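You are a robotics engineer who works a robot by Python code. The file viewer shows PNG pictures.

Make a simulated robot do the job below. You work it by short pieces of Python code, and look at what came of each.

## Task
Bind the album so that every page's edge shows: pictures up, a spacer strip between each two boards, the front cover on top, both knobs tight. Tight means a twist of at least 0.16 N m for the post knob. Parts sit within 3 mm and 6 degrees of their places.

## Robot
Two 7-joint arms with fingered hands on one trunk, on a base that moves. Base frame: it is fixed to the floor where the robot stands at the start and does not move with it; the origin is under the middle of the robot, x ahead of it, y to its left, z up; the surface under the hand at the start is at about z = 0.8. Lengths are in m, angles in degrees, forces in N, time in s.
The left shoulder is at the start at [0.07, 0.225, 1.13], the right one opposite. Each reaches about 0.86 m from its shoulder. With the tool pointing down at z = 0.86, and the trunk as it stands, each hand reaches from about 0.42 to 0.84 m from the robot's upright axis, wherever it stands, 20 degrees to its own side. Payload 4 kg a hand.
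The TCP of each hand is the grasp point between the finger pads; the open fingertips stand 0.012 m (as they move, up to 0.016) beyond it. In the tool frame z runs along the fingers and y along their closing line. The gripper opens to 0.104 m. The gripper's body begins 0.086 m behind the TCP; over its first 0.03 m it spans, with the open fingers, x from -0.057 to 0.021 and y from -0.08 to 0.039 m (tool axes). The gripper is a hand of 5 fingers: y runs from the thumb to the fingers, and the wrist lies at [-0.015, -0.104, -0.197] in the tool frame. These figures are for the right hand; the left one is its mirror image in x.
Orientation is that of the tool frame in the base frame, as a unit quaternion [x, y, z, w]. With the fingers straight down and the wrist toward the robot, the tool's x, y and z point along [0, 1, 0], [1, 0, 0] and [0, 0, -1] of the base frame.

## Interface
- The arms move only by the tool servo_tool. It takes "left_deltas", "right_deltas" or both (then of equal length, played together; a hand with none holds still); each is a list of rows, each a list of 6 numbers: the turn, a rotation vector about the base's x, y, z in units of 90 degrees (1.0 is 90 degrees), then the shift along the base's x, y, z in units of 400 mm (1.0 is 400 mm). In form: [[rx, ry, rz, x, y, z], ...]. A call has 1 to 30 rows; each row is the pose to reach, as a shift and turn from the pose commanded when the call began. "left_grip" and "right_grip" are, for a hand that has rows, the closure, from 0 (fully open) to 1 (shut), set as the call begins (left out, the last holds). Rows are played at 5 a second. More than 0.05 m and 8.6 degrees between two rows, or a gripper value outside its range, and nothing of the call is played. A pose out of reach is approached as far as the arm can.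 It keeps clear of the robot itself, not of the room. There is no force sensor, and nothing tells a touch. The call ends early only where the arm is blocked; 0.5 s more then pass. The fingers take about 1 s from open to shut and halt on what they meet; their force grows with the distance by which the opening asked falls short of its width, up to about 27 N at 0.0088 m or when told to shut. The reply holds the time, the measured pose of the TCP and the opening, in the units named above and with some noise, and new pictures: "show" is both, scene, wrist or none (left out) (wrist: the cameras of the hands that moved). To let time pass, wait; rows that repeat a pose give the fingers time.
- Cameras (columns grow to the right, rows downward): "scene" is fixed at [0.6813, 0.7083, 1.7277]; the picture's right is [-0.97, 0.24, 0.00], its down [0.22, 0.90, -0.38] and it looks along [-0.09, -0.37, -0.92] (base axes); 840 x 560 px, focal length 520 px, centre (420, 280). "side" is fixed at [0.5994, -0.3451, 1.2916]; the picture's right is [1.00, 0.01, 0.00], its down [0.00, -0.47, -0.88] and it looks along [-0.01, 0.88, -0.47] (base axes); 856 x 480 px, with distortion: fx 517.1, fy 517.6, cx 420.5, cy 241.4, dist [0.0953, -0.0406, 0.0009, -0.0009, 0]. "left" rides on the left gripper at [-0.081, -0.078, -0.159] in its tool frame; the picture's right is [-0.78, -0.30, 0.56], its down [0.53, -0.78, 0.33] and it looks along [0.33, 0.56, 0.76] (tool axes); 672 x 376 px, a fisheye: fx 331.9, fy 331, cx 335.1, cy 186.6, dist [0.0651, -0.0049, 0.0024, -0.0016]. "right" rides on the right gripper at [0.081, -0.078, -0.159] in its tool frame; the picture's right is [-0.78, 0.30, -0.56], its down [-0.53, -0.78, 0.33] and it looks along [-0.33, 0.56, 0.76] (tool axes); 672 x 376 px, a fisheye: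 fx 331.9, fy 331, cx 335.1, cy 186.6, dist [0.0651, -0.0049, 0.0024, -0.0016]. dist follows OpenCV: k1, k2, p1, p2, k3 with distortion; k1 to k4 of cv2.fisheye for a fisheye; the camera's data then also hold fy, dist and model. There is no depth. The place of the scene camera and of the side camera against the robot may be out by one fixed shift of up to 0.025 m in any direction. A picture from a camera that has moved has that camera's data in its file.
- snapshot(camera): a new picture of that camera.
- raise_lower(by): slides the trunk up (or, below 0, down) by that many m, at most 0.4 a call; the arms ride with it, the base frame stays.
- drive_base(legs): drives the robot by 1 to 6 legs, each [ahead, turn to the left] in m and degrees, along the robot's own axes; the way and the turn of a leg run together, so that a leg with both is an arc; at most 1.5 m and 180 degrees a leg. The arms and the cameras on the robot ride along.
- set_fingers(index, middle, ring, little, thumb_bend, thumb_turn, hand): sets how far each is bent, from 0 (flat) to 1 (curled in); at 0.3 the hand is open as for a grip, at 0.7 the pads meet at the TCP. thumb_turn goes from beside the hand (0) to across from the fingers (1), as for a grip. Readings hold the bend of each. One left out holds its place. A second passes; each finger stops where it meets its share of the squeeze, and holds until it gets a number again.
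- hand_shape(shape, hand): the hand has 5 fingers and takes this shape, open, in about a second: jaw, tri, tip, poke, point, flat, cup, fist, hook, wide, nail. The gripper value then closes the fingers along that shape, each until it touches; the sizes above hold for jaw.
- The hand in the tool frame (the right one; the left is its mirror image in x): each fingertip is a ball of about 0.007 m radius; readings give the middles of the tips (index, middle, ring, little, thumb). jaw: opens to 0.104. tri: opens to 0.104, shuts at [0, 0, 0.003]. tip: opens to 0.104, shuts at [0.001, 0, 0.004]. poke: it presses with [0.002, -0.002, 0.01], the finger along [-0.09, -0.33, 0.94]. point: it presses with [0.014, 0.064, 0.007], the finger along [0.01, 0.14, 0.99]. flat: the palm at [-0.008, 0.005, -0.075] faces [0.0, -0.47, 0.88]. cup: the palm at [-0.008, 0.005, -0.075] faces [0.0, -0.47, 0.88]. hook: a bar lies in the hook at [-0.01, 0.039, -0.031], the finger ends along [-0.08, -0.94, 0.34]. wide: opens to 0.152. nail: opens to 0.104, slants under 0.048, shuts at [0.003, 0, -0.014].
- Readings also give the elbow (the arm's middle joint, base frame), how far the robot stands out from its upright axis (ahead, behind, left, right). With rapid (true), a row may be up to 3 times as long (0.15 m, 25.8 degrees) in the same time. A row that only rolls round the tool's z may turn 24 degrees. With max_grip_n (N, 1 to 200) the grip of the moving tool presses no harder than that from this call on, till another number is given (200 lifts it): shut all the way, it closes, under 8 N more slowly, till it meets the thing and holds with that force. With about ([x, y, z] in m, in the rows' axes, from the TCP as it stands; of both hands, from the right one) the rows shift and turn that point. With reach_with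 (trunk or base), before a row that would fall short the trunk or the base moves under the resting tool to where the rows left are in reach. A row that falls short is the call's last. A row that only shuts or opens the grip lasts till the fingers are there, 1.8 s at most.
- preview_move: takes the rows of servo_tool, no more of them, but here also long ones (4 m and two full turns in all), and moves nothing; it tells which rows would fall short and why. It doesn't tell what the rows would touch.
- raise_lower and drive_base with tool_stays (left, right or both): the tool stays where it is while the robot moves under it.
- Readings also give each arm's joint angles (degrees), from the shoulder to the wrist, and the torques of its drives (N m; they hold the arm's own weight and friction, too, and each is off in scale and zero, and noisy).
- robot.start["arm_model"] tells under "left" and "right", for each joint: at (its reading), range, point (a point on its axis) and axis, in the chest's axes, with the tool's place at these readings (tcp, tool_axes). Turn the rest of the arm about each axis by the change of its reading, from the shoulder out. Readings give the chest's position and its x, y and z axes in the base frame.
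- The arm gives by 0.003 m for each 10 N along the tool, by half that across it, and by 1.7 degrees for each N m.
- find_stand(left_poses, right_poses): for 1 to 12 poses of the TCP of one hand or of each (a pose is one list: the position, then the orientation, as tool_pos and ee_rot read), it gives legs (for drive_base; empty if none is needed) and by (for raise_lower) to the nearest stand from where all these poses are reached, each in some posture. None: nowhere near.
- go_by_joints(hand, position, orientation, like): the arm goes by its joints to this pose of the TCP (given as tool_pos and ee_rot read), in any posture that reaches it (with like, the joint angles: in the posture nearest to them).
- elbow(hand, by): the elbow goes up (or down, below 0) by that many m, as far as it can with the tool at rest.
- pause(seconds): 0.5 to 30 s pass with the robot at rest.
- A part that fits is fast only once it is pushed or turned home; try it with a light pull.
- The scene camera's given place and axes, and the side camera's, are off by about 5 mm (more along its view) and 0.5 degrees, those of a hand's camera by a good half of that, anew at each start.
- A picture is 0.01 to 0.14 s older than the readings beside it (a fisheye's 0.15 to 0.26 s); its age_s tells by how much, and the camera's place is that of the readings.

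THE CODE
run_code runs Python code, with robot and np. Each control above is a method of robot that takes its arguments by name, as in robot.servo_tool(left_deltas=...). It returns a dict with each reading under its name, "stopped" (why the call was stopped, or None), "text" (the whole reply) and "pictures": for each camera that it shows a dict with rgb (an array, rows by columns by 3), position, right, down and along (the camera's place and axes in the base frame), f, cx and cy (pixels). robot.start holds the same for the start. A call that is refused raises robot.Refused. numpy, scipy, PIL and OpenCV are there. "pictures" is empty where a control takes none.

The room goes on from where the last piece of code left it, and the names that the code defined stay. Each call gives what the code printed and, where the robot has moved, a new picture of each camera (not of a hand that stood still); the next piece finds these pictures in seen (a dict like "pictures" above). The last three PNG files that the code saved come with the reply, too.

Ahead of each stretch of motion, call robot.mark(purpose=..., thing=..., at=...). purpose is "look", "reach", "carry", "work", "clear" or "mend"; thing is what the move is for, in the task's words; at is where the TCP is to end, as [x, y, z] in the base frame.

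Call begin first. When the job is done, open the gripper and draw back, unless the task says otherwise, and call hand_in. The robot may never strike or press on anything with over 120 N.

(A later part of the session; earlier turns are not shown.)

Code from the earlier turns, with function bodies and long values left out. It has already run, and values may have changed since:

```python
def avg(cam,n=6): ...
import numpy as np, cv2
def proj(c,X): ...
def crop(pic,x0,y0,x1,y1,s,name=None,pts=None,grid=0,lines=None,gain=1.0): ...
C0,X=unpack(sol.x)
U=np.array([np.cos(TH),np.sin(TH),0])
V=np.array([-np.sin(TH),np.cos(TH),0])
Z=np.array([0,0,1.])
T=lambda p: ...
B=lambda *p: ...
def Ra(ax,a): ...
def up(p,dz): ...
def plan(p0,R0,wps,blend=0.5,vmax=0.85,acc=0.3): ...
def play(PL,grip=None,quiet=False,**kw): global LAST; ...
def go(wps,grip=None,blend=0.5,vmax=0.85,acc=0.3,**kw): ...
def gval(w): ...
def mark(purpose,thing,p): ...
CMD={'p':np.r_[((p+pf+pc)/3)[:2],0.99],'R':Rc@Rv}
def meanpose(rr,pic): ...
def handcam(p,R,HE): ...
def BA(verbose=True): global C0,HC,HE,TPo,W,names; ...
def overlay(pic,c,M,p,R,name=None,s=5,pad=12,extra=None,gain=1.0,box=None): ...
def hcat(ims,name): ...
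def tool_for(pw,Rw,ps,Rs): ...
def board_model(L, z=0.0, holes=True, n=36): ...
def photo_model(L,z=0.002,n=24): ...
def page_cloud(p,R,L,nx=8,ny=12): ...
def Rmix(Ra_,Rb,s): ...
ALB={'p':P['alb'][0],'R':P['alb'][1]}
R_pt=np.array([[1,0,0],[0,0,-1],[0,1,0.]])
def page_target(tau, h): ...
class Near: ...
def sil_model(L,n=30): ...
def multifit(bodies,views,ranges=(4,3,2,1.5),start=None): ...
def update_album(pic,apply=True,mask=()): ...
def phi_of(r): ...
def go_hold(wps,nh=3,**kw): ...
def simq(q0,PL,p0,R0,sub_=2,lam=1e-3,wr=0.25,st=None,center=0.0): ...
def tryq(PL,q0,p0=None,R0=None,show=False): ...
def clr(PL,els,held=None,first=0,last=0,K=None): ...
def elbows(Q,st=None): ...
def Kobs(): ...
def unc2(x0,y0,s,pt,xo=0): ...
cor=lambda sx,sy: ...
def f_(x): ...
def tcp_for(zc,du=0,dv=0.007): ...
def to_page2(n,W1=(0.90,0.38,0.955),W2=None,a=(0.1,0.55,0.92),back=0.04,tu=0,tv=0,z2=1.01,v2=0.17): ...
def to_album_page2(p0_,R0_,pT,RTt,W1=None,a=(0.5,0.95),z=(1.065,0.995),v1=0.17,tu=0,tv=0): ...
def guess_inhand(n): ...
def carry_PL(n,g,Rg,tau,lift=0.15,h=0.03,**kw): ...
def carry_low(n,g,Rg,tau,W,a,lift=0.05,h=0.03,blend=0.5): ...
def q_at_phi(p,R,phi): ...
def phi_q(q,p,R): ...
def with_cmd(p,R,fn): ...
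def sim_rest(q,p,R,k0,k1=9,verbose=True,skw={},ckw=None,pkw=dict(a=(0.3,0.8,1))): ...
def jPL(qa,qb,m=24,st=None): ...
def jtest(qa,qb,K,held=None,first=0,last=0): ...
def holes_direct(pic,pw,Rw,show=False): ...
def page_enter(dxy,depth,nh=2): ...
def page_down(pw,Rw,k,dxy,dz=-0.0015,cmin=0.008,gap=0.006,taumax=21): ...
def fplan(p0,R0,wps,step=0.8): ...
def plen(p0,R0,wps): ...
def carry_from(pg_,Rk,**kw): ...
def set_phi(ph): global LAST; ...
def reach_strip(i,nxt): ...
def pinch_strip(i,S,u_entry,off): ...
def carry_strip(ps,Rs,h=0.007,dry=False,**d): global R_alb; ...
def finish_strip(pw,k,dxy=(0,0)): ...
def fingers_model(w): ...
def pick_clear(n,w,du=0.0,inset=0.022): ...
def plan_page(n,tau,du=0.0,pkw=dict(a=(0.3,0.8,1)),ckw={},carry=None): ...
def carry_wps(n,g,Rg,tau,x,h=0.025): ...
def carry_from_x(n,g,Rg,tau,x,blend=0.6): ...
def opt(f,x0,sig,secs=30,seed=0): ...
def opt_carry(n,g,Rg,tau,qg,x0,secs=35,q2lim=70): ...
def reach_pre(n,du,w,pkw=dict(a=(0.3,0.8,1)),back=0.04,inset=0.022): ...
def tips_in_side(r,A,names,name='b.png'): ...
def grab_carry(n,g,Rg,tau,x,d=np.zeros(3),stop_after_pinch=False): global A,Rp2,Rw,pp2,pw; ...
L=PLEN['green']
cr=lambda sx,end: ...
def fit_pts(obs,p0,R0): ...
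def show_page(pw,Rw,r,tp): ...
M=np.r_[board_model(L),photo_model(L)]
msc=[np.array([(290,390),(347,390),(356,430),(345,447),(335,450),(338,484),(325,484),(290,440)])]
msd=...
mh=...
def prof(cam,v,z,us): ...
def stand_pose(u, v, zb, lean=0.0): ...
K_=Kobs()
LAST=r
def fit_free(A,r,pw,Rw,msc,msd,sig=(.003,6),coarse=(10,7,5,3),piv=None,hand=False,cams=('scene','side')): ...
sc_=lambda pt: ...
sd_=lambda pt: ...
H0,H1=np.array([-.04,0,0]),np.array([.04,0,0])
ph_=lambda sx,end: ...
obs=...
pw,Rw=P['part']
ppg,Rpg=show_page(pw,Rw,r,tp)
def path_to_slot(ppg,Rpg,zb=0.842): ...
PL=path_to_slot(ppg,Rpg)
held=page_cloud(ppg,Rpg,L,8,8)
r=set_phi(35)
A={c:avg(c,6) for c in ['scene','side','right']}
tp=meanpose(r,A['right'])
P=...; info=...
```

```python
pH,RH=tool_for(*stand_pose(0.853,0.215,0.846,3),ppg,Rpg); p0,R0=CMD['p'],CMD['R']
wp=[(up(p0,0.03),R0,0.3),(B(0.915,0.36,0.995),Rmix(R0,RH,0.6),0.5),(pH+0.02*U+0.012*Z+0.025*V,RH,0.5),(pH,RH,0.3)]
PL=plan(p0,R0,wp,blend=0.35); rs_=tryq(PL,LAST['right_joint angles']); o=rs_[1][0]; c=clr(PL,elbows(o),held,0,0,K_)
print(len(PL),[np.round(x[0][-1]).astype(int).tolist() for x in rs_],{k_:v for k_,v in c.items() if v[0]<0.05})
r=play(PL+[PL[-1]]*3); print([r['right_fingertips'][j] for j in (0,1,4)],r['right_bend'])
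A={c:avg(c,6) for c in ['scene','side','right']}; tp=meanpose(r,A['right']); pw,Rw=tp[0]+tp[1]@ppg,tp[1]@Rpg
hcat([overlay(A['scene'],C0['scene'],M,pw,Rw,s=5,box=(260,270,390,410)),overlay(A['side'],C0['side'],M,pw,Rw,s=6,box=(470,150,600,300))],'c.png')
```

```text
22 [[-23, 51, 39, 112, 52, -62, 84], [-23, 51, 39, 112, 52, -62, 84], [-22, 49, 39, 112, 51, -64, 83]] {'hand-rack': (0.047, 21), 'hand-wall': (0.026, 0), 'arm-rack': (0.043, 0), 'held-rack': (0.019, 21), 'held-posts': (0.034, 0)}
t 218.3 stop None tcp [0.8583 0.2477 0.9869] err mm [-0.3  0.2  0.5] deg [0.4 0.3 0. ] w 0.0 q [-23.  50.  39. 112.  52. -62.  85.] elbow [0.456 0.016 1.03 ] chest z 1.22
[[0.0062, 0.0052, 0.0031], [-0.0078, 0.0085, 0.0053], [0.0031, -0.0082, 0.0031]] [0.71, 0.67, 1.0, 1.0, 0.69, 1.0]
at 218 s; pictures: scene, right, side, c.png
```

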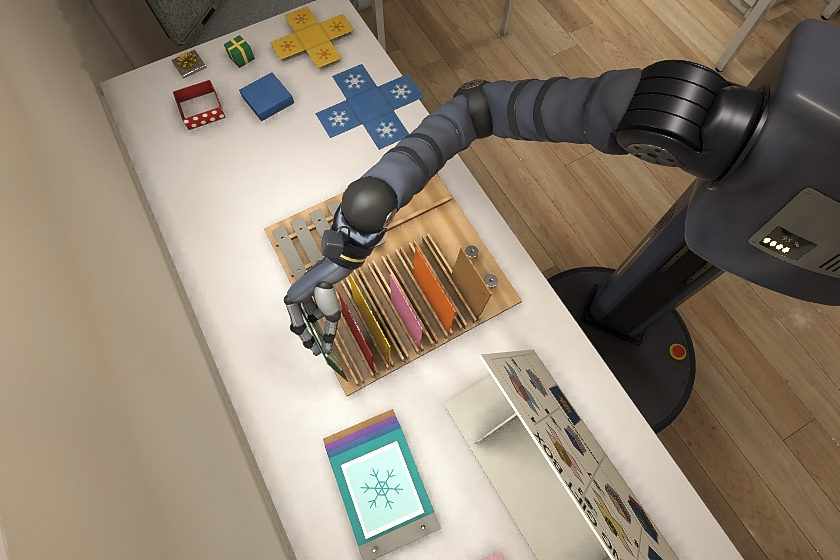

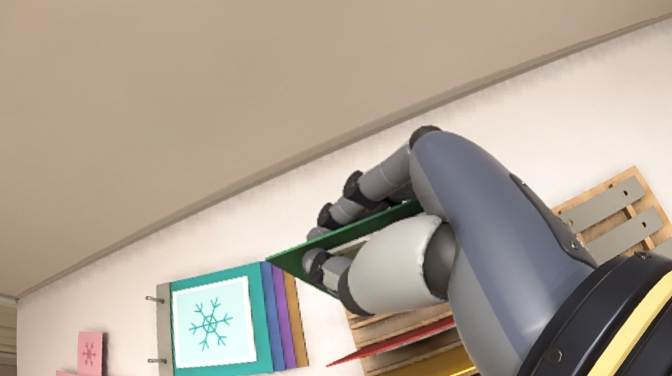

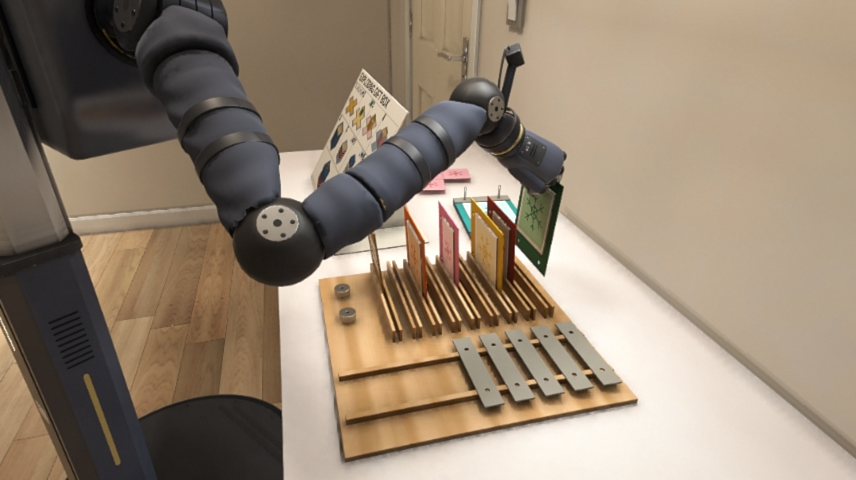

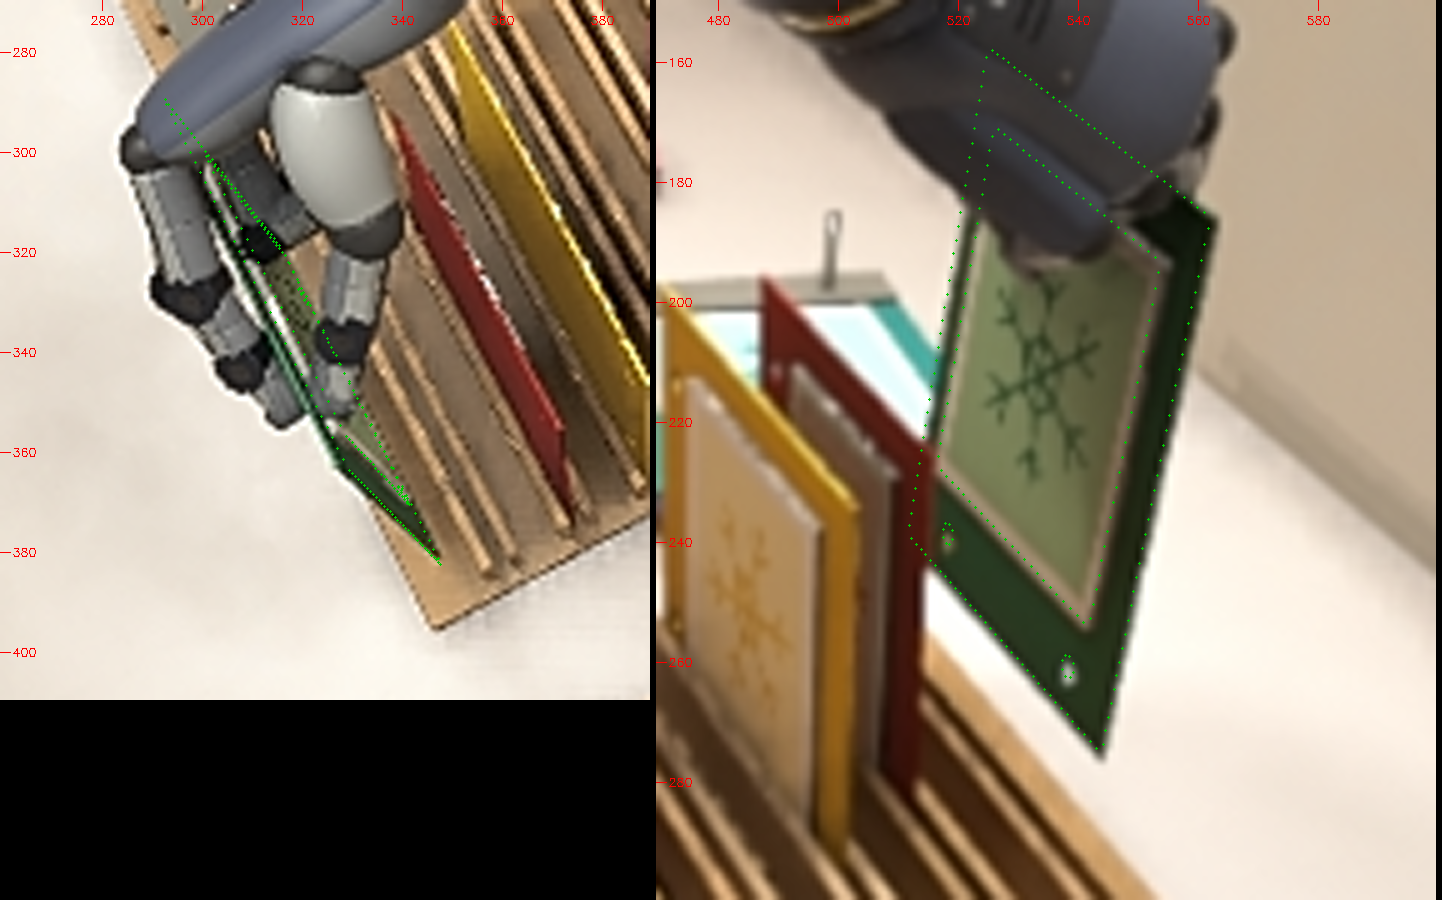

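```python
def fit_stand(A,r,pw,Rw,name='c.png'):
    tp=meanpose(r,A['right']); hc=handcam(*tp,HE)
    uv=proj(C0['scene'],[tp[0]])[0]; m1=[uv+np.array([(-50,-90),(40,-90),(16,-20),(11,4),(0,9),(-12,8),(-50,-40)])]
    uv=proj(C0['side'],[tp[0]])[0]; m2=[uv+np.array([(-60,-60),(40,-60),(25,6),(10,22),(-8,24),(-30,12)]),np.array([(469,194),(486,208),(486,193),(517,224),(514,290),(469,290)])]
    Mo=board_model(L,n=36); Ms=sil_model(L); Ms=np.r_[Mo,photo_model(L)]
    P,info=multifit({'tool':(*tp,[.0015]*3+[.12]*3),'part':(pw,Rw,[.002]*3+[1.5]*3)},[(Near(A['scene']['rgbf']),C0['scene'],board_model(L,holes=False),'part',m1,0.3),(Near(A['side']['rgbf']),C0['side'],Ms,'part',m2,0.3),(Near(A['right']['rgbf']),'tool',board_model(L,holes=False),'part',mh,0.6)],ranges=(3,2,1.5,1.2))
    pw,Rw=P['part']; print(info,'bottom edge',np.round([T(pw+Rw@np.array([s*.065,0.013,-0.001])) for s in (-1,1)],4).tolist(),'lean',round(np.degrees(np.arcsin(-Rw[:,1]@U)),1))
    hcat([overlay(A['scene'],C0['scene'],board_model(L,holes=False),pw,Rw,s=8,box=(300,300,385,395)),overlay(A['side'],C0['side'],Ms,pw,Rw,s=6,box=(490,170,580,300))],name); return pw,Rw
pw,Rw=fit_stand(A,r,pw,Rw)
```

```text
[(56, 57, 0.07, 0.28), (159, 166, 0.15, 0.06), (25, 27, 0.12, -0.02)] bottom edge [[0.8518, 0.1503, 0.8444], [0.8513, 0.2803, 0.8443]] lean 4.1
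at 218 s; pictures: c.png
```

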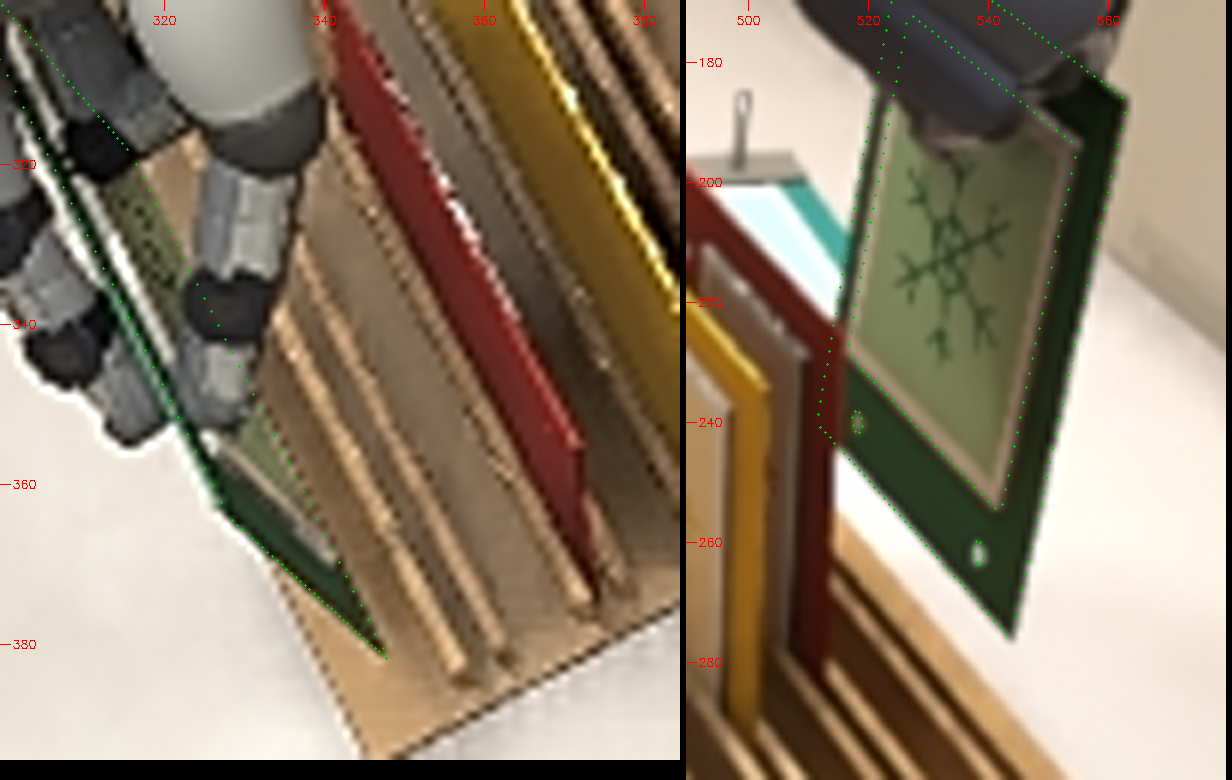

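```python
d=B(0.8337-0.85155,0,0.835-0.8444); pn=CMD['p']+d
r=go_hold([(CMD['p']+0.75*d*np.array([1,1,0.4]),CMD['R'],0.2),(pn,CMD['R'],0.12)],3,blend=0.05)
A={c:avg(c,6) for c in ['scene','side','right']}
pw,Rw=fit_stand(A,r,pw+d,Rw)
```

```text
t 219.8 stop None tcp [0.8412 0.2485 0.9765] err mm [ 0.4  1.  -0.5] deg [ 0. -0.  0.] w 0.0 q [-26.  47.  40. 115.  50. -62.  84.] elbow [0.433 0.014 1.021] chest z 1.22
[(51, 53, 0.18, 0.35), (120, 125, 0.17, 0.09), (24, 25, 0.07, -0.05)] bottom edge [[0.8352, 0.1499, 0.8356], [0.8346, 0.2799, 0.8346]] lean 3.8
at 220 s; pictures: scene, right, side, c.png
```

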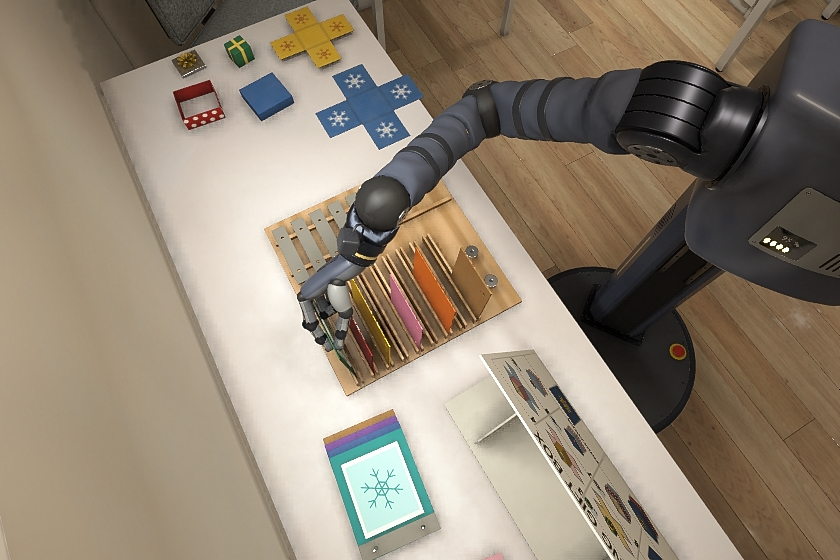

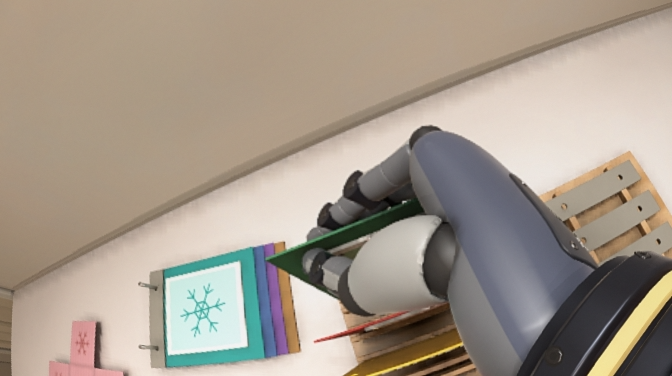

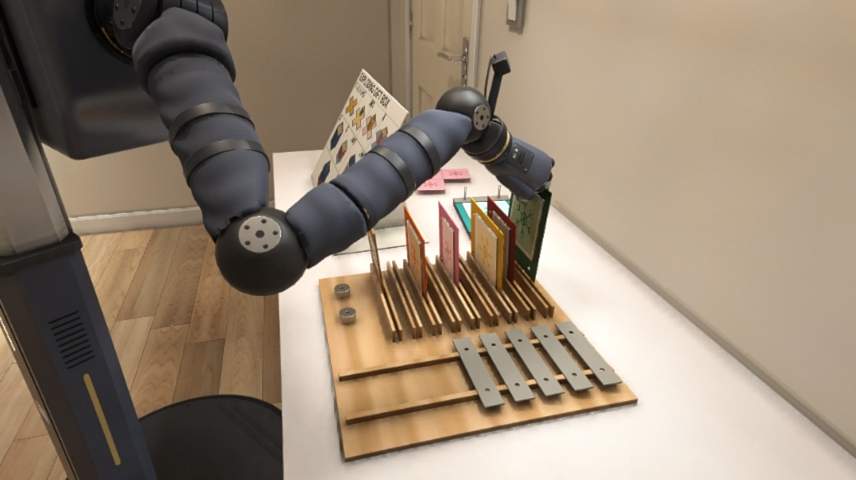

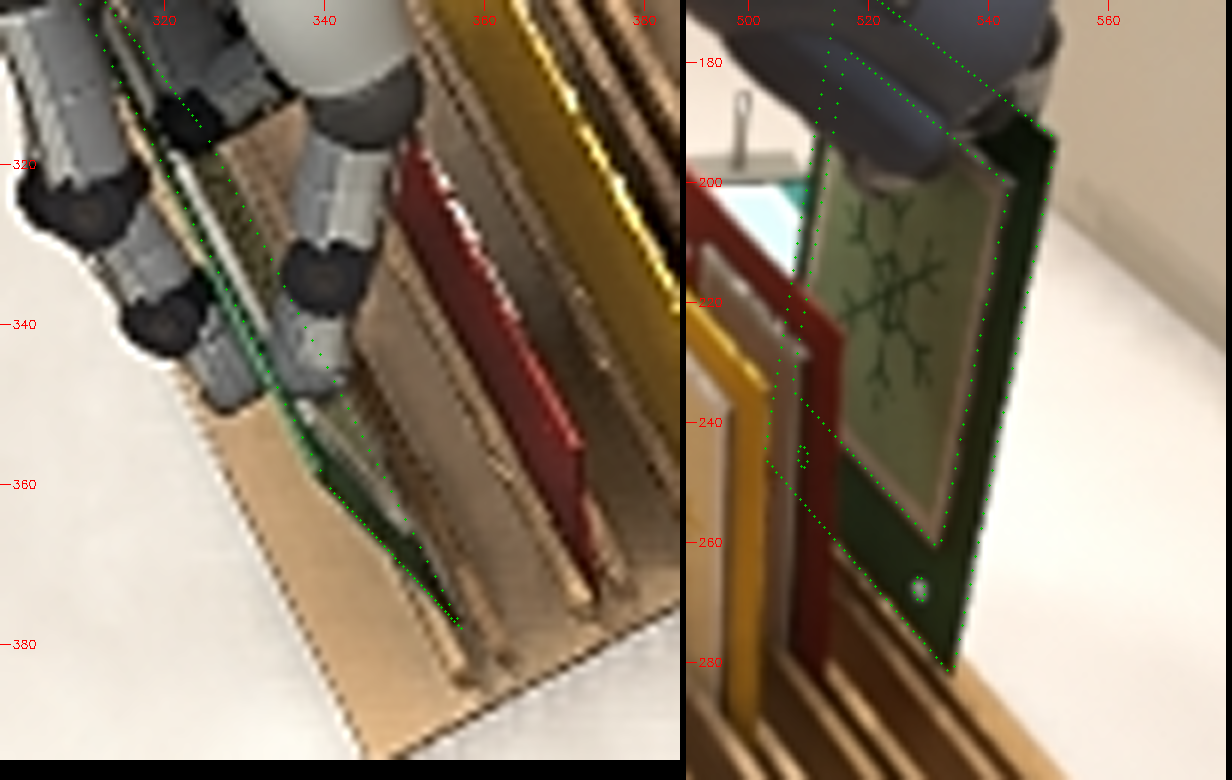

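```python
p1=CMD['p']-0.0015*U-0.001*Z; p2=p1-0.0235*Z-0.0013*U; d=p2-CMD['p']
PL=[(p1,CMD['R'])]*2+plan(p1,CMD['R'],[(p2,CMD['R'],0.08)]); r=play(PL+[PL[-1]]*2)
print([r['right_fingertips'][j] for j in (0,1,4)],r['right_bend'])
A={c:avg(c,6) for c in ['scene','side','right']}
pw,Rw=fit_stand(A,r,pw+d,Rw)
```

```text
t 222.1 stop None tcp [0.8376 0.2486 0.9527] err mm [-0.4  1.1  0.2] deg [ 0.1 -0.3  0. ] w 0.0 q [-26.  45.  38. 114.  48. -59.  83.] elbow [0.424 0.022 1.013] chest z 1.22
[[0.0062, 0.0052, 0.0031], [-0.0078, 0.0085, 0.0053], [0.0031, -0.0082, 0.0031]] [0.71, 0.67, 1.0, 1.0, 0.69, 1.0]
[(51, 54, 0.16, 0.15), (80, 87, 0.16, 0.14), (22, 24, 0.16, 0.04)] bottom edge [[0.8307, 0.1481, 0.8125], [0.831, 0.278, 0.8094]] lean 4.4
at 222 s; pictures: scene, right, side, c.png
```

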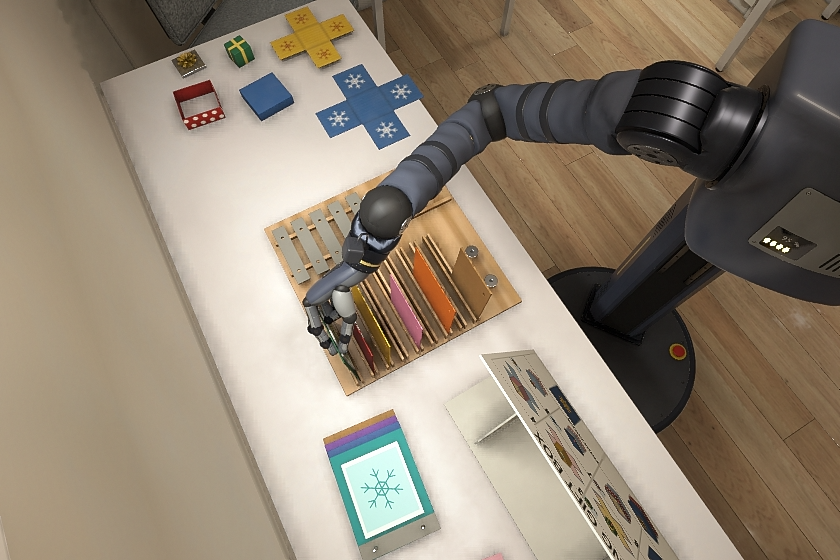

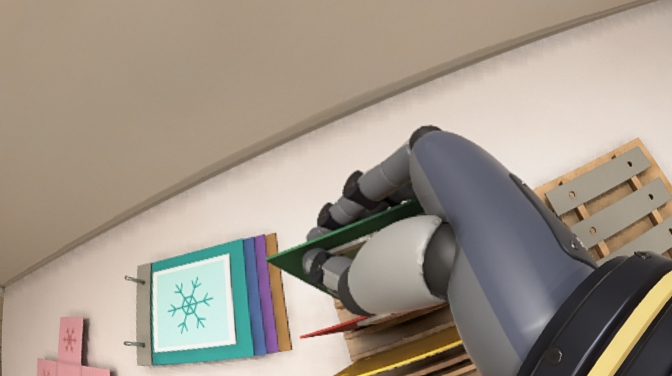

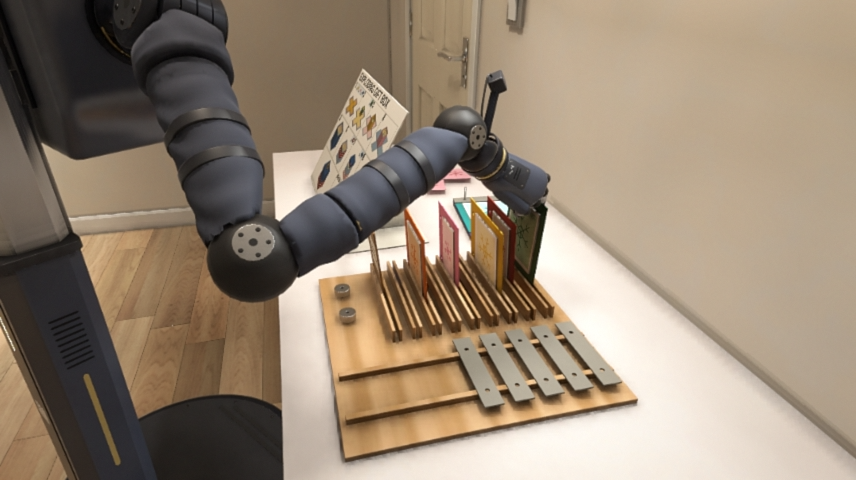

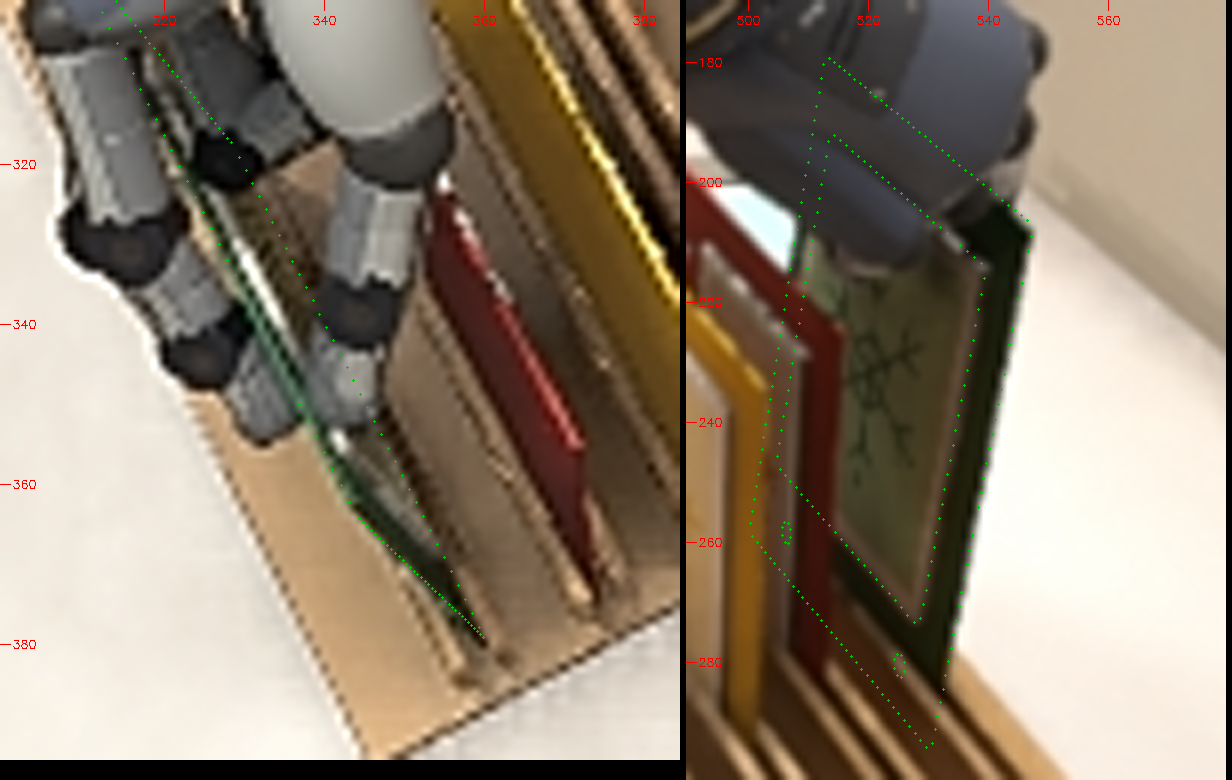

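```python
r=robot.set_fingers(hand='right',index=0.5,middle=0.5,thumb_bend=0.6); LAST=r
print([r['right_fingertips'][j] for j in (0,1,4)],r['right_bend'])
A={c:avg(c,4) for c in ['scene','side','right']}
hcat([crop(A['scene'],280,290,385,395,6),crop(A['side'],490,170,580,300,5)],'c.png')
```

```text
[[0.0058, 0.0153, 0.0027], [-0.009, 0.0199, 0.0041], [0.0033, -0.021, 0.0039]] [0.65, 0.6, 1.0, 1.0, 0.61, 0.99]
at 223 s; pictures: scene, right, side, c.png
```

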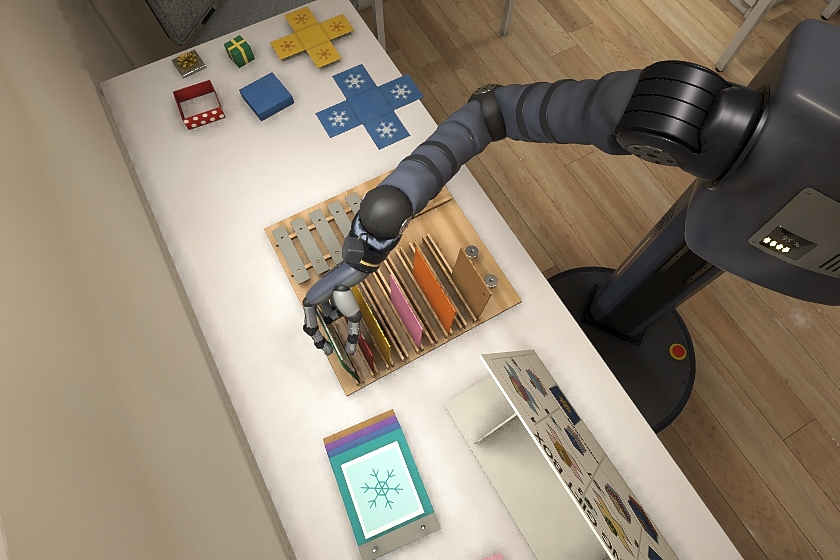

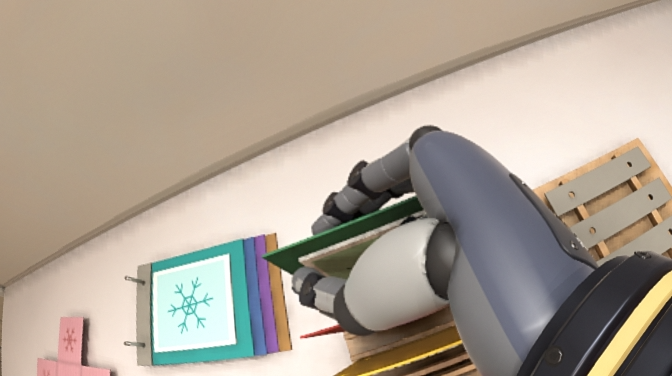

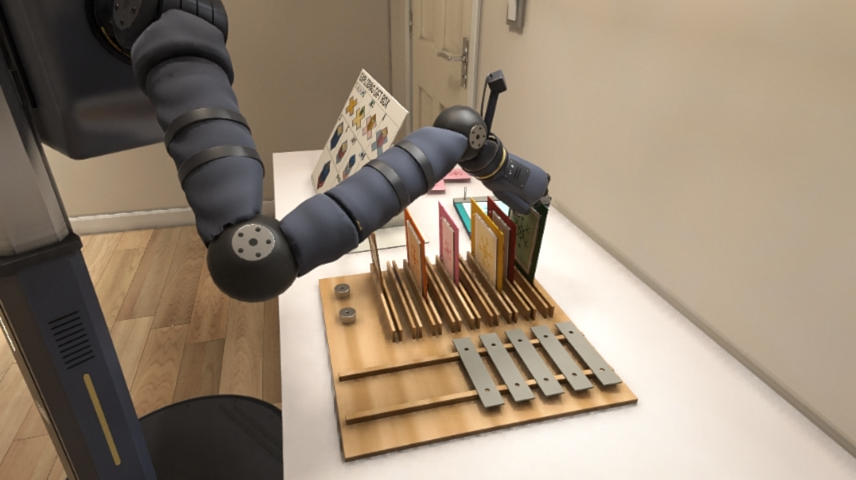

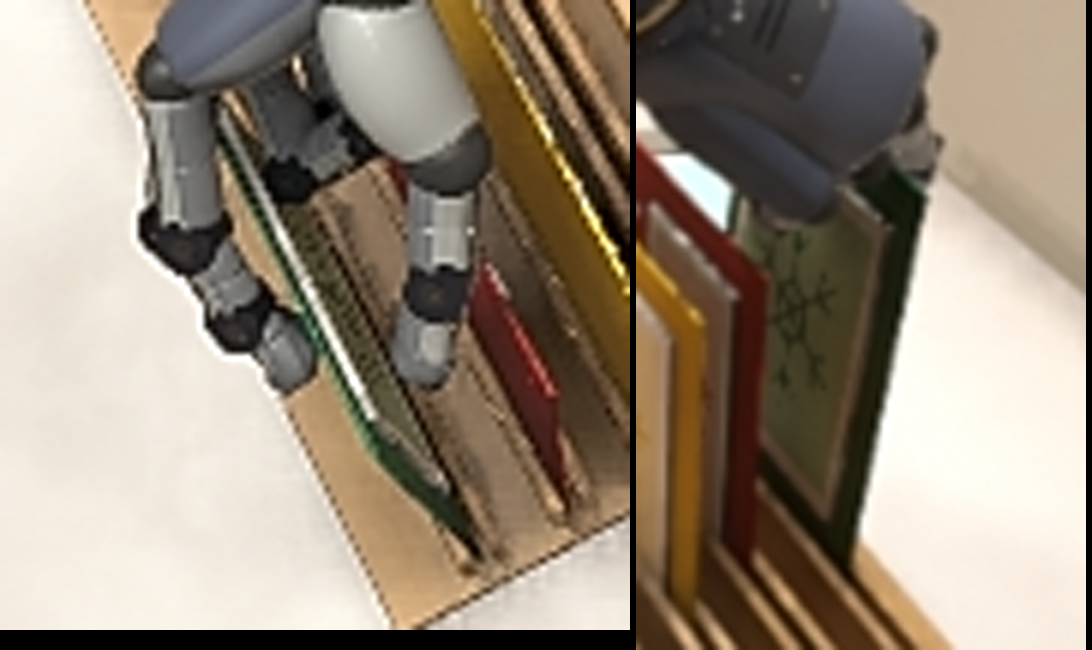

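```python
update_album(avg('scene',8)); ALB['p']=ALB['p']+0.00015*V
def top_grasp(pS,RS,x=0.005,inset=0.024):
    return pS+RS@np.array([x,0.013-L+inset,0]),np.stack([RS[:,0],-RS[:,2],RS[:,1]],1)
pS,RS=stand_pose(0.8312,0.213,0.808,10); gT,RgT=top_grasp(pS,RS)
p0,R0=CMD['p'],CMD['R']; pre=gT-0.05*RgT[:,2]
wp=[(p0+0.05*Z+0.005*U,R0,0.3),(pre+0.012*Z,RgT,0.6),(pre,RgT,0.3)]; PL=plan(p0,R0,wp,blend=0.15); rs_=tryq(PL,LAST['right_joint angles']); print(len(PL),[np.round(x[0][-1]).astype(int).tolist() for x in rs_],phi_q(rs_[1][0][-1],*PL[-1]))
K_=Kobs(); ppn=np.array([-0.005,-0.003,L-0.037]); Rpn=R_pt; pT,RTt=tool_for(*page_target(8,0.025),ppn,Rpn); heldn=page_cloud(ppn,Rpn,L,6,6)
def wps_top(x,gT=gT,RgT=RgT): return [(gT-0.036*RgT[:,2],RgT,0.3),(B(x[0],x[1],x[2]),Ra(U,x[8])@Ra(V,x[9])@Rmix(RgT,RTt,x[3])),(B(x[4],x[5],x[6]),Rmix(RgT,RTt,x[7])),(pT,RTt,0.5)]
for ph in (70,55,40):
    qg=q_at_phi(gT,RgT,ph); print(ph,np.round(qg))
    def f(x):
        w=wps_top(x); PL_=fplan(gT,RgT,w); o,e=simq(qg,PL_,gT,RgT,lam=0.02,sub_=1); c=clr(PL_[1:-1],elbows(o[1:-1]),heldn,0,0,K_)
        pen=sum(max(0,(0.018 if not k_.endswith('posts') else 0.015)-v[0]) for k_,v in c.items())*600; Lq=plen(gT,RgT,w)
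        return Lq+pen+0.5*max(0,o[:,1].max()-74)+0.05*o[-1,1]+200*max(0,e-0.003)+0.3*max(0,-108-o[:,5].min()),round(Lq,1),round(pen,1),round(o[:,1].max()),np.round(o[-1]).tolist()
    xt=opt(f,[0.89,0.28,0.98,0.2,0.90,0.39,0.96,0.7,0,0],[.015,.03,.015,.1,.01,.02,.015,.1,6,6],14)
```

```text
blobs [0.8887 0.5329 0.8476] -6.26 gap 0.0802 | with edge [0.8886 0.5326 0.8028] -6.23 [(46, 46, 0.08, 0.24)]
18 [[-30, 87, 28, 99, 68, -70, 47], [-30, 87, 28, 99, 68, -70, 47], [-14, 85, 16, 99, 66, -73, 46]] 89.0
70 [ -6.  69.  12. 101.  53. -79.  41.]
323 evals (np.float64(16.001977937599506), np.float64(14.1), 0, 73, [17.0, 38.0, 10.0, 75.0, 73.0, -81.0, 115.0]) [0.891, 0.215, 1.028, 0.204, 0.904, 0.39, 0.97, 0.655, 2.384, -3.408]
55 [  1.  58.  17. 101.  44. -88.  33.]
305 evals (np.float64(35.09940760029103), np.float64(14.0), 19.8, 62, [22.0, 25.0, 26.0, 75.0, 56.0, -94.0, 109.0]) [0.905, 0.21, 0.991, 0.142, 0.915, 0.357, 0.974, 0.646, -0.594, 0.008]
40 [  7.  47.  22. 101.  35. -96.  24.]
211 evals (np.float64(37.59135343742606), np.float64(14.1), 22.8, 50, [29.0, 15.0, 40.0, 75.0, 38.0, -103.0, 100.0]) [0.898, 0.298, 0.987, 0.199, 0.903, 0.395, 0.92, 0.653, -0.503, -1.107]
at 223 s; pictures: none, as the robot has not moved
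```

```python
r=go([(p0+0.055*Z+0.005*U,R0,0.3)])
mark('mend','green page',gT)
r=go_hold([(pre+0.004*Z,RgT,0.7)],2,grip=gval(0.033)); print(r['right_shape'],r['right_fingertips'],r['right_bend'],phi_of(r))
A={c:avg(c,6) for c in ['scene','side','right']}; tp=meanpose(r,A['right']); hc=handcam(*tp,HE)
hcat([overlay(A['scene'],C0['scene'],M,pS,RS,s=6,box=(280,280,385,395)),overlay(A['side'],C0['side'],M,pS,RS,s=6,box=(490,170,580,300)),overlay(A['right'],hc,M,pS,RS,s=3,box=(180,160,420,376))],'c.png')
```

```text
t 225.0 stop None tcp [0.8426 0.2478 1.009 ] err mm [-0.4  0.3  1.5] deg [-0.1 -0.2  0. ] w 0.0388 q [-25.  50.  43. 116.  53. -66.  86.] elbow [0.449 0.009 1.033] chest z 1.2192
t 228.1 stop None tcp [0.8626 0.2189 0.9899] err mm [ 0.8  0.9 -1.5] deg [-0.2  0.1 -0.2] w 0.034 q [-28.  87.  28.  99.  68. -71.  47.] elbow [0.555 0.007 1.204] chest z 1.2192
tri [[0.008, 0.0226, 0.0038], [-0.0088, 0.0246, 0.0032], [-0.0244, -0.0072, -0.0546], [-0.0355, -0.0081, -0.0617], [-0.0004, -0.0238, 0.0029]] [0.57, 0.57, 0.95, 0.96, 0.56, 1.0] 88.0
at 228 s; pictures: scene, right, side, c.png
```

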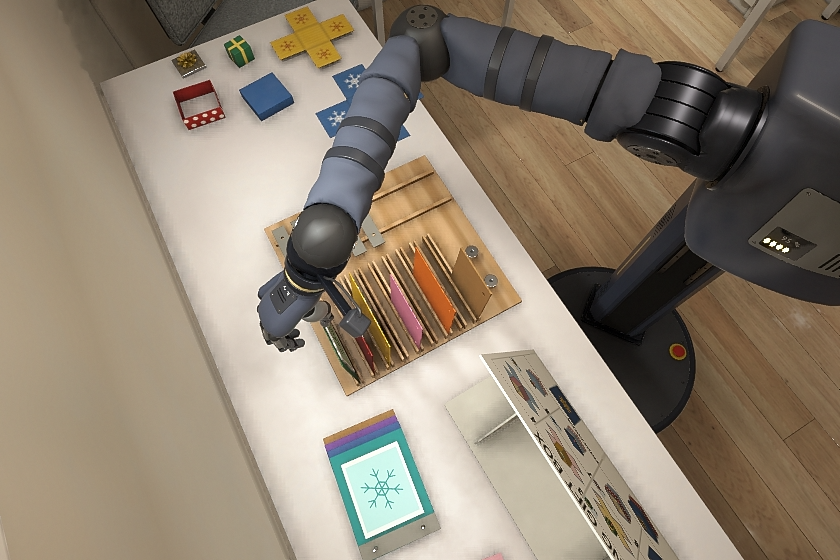

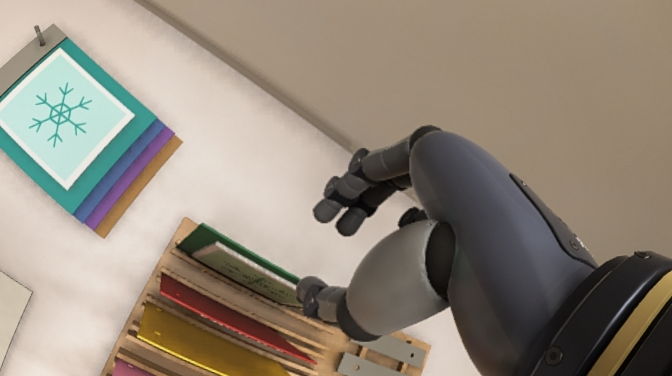

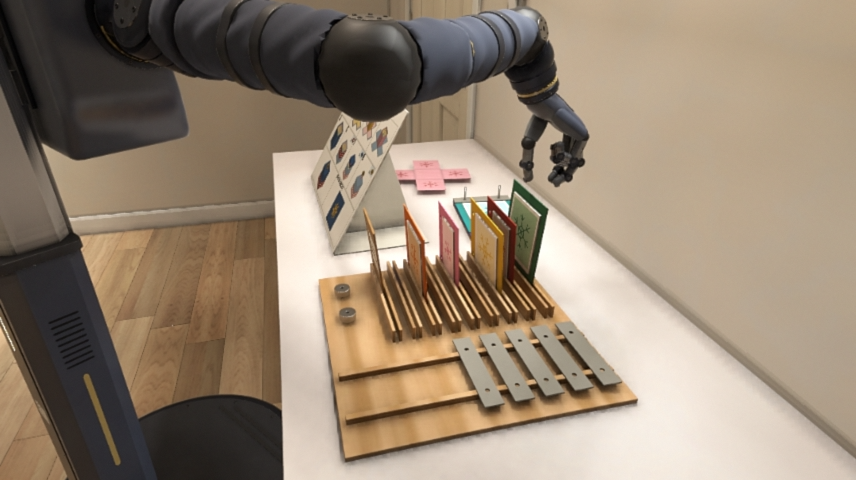

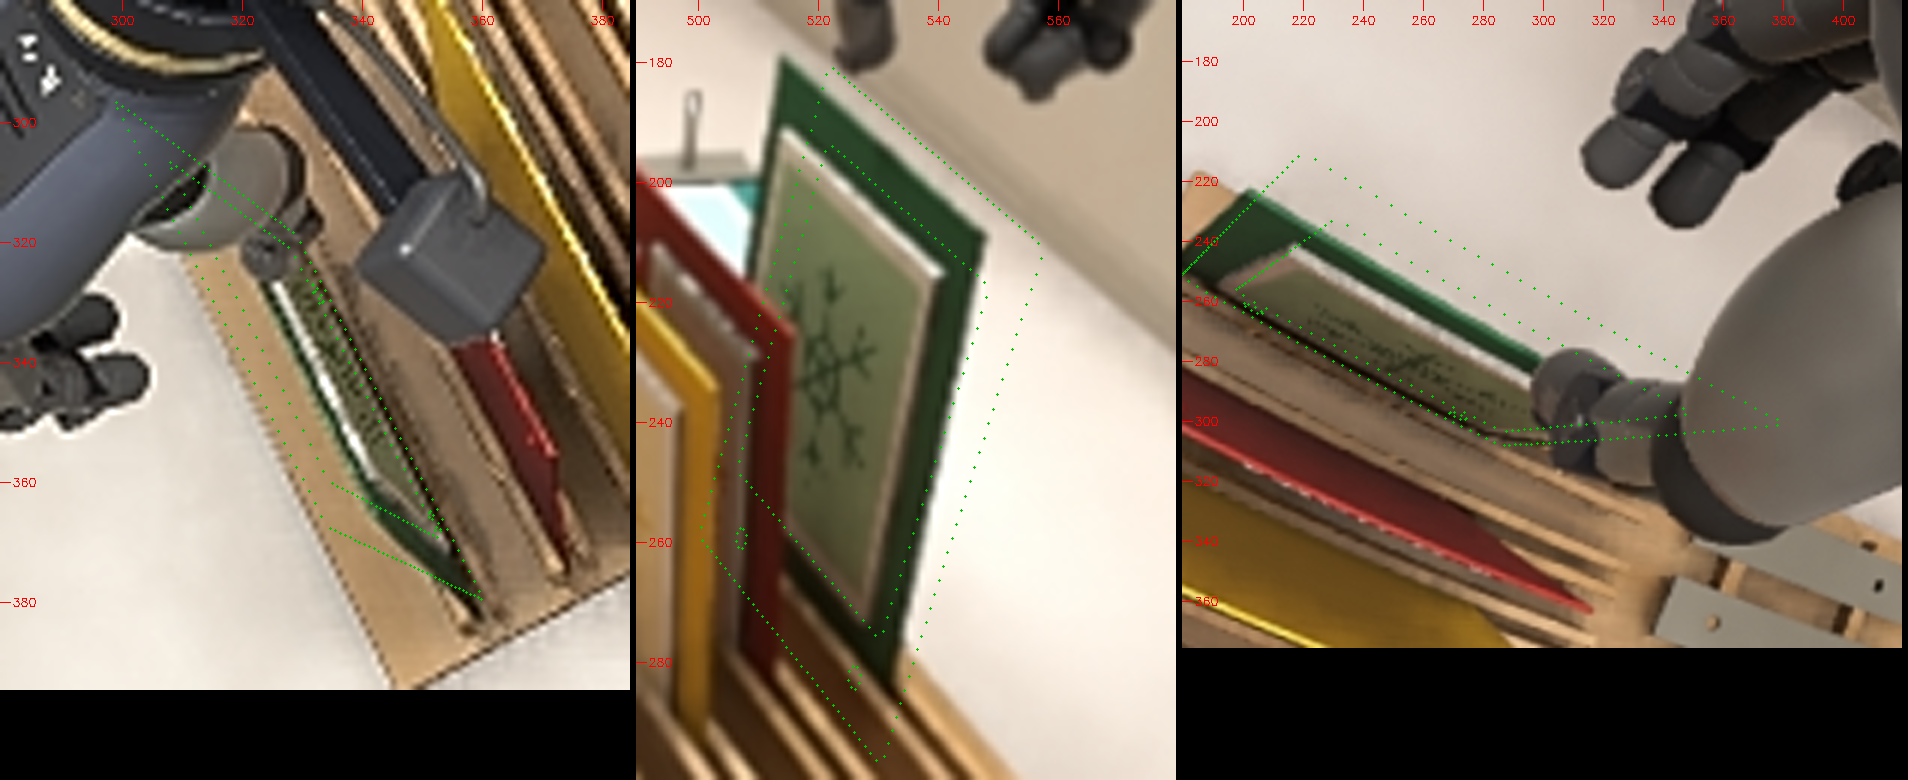

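```python
pS,RS=stand_pose(0.8312,0.213,0.808,4.8)
m1=[np.array([(250,250),(375,250),(375,335),(345,325),(335,312),(326,326),(250,360)])]; m2=[np.array([(469,194),(486,208),(486,193),(517,224),(514,260),(535,282),(535,300),(469,300)])]
P,info=multifit({'tool':(*tp,[.0015]*3+[.12]*3),'part':(pS,RS,[.002]*3+[1.5]*3)},[(Near(A['scene']['rgbf']),C0['scene'],board_model(L,holes=False),'part',m1,0.3),(Near(A['side']['rgbf']),C0['side'],M,'part',m2,0.3),(Near(A['right']['rgbf']),'tool',M,'part',[np.array([(293,270),(672,200),(672,376),(293,376)])],0.6)],ranges=(3,2,1.5,1.2))
pS,RS=P['part']; offT=P['tool'][0]-CMD['p']; print(info,np.round([T(pS+RS@cr(a,b)) for a,b in [(-1,0),(-1,1),(1,1),(1,0)]],4).tolist(),'lean',np.degrees(np.arcsin(-RS[:,1]@U)),T(offT)*1000)
hcat([overlay(A['side'],C0['side'],M,pS,RS,s=6,box=(490,170,580,300)),overlay(A['right'],handcam(*P['tool'],HE),M,pS,RS,s=3,box=(160,160,420,376))],'d.png')
gT,RgT=top_grasp(pS,RS); gT=gT-offT*np.array([1,1,0]); print(T(gT))
assert abs(T(gT)[0]-0.842)<0.005
r=set_phi(70)
r=go_hold([(gT-0.04*RgT[:,2],RgT,0.4),(gT,RgT,0.25)],1,blend=0.1,max_grip_n=14); print(phi_of(r))
A={c:avg(c,4) for c in ['side','right']}; tp=meanpose(r,A['right'])
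hcat([overlay(A['side'],C0['side'],M,pS,RS,s=6,box=(490,150,580,280)),overlay(A['right'],handcam(*tp,HE),M,pS,RS,s=3,box=(180,160,420,376))],'c.png')
```

```text
[(62, 81, 0.19, -0.15), (127, 150, 0.15, -0.08), (111, 136, 0.36, -0.02)] [[0.8411, 0.1482, 0.9666], [0.8288, 0.1491, 0.8111], [0.8294, 0.2791, 0.8117], [0.8418, 0.2782, 0.9672]] lean 4.545844146805611 [-1.0555 -0.9616 -3.0108]
[0.8406 0.2193 0.943 ]
1 rows, joint margin 31 {}
t 229.5 stop None tcp [0.8628 0.2188 0.9899] err mm [ 1.   0.8 -1.5] deg [-0.   0.1 -0.2] w 0.034 q [ -2.  76.  12.  99.  60. -82.  42.] elbow [0.551 0.013 1.145] chest z 1.2194
by -0.072 phi 73.0
t 231.0 stop None tcp [0.8403 0.218  0.9443] err mm [-0.4 -1.3  1.3] deg [-0.4  0.3  0.3] w 0.034 q [-15.  65.  22. 108.  47. -78.  43.] elbow [0.516 0.009 1.088] chest z 1.2194
67.0
at 231 s; pictures: scene, right, side, d.png, c.png
```

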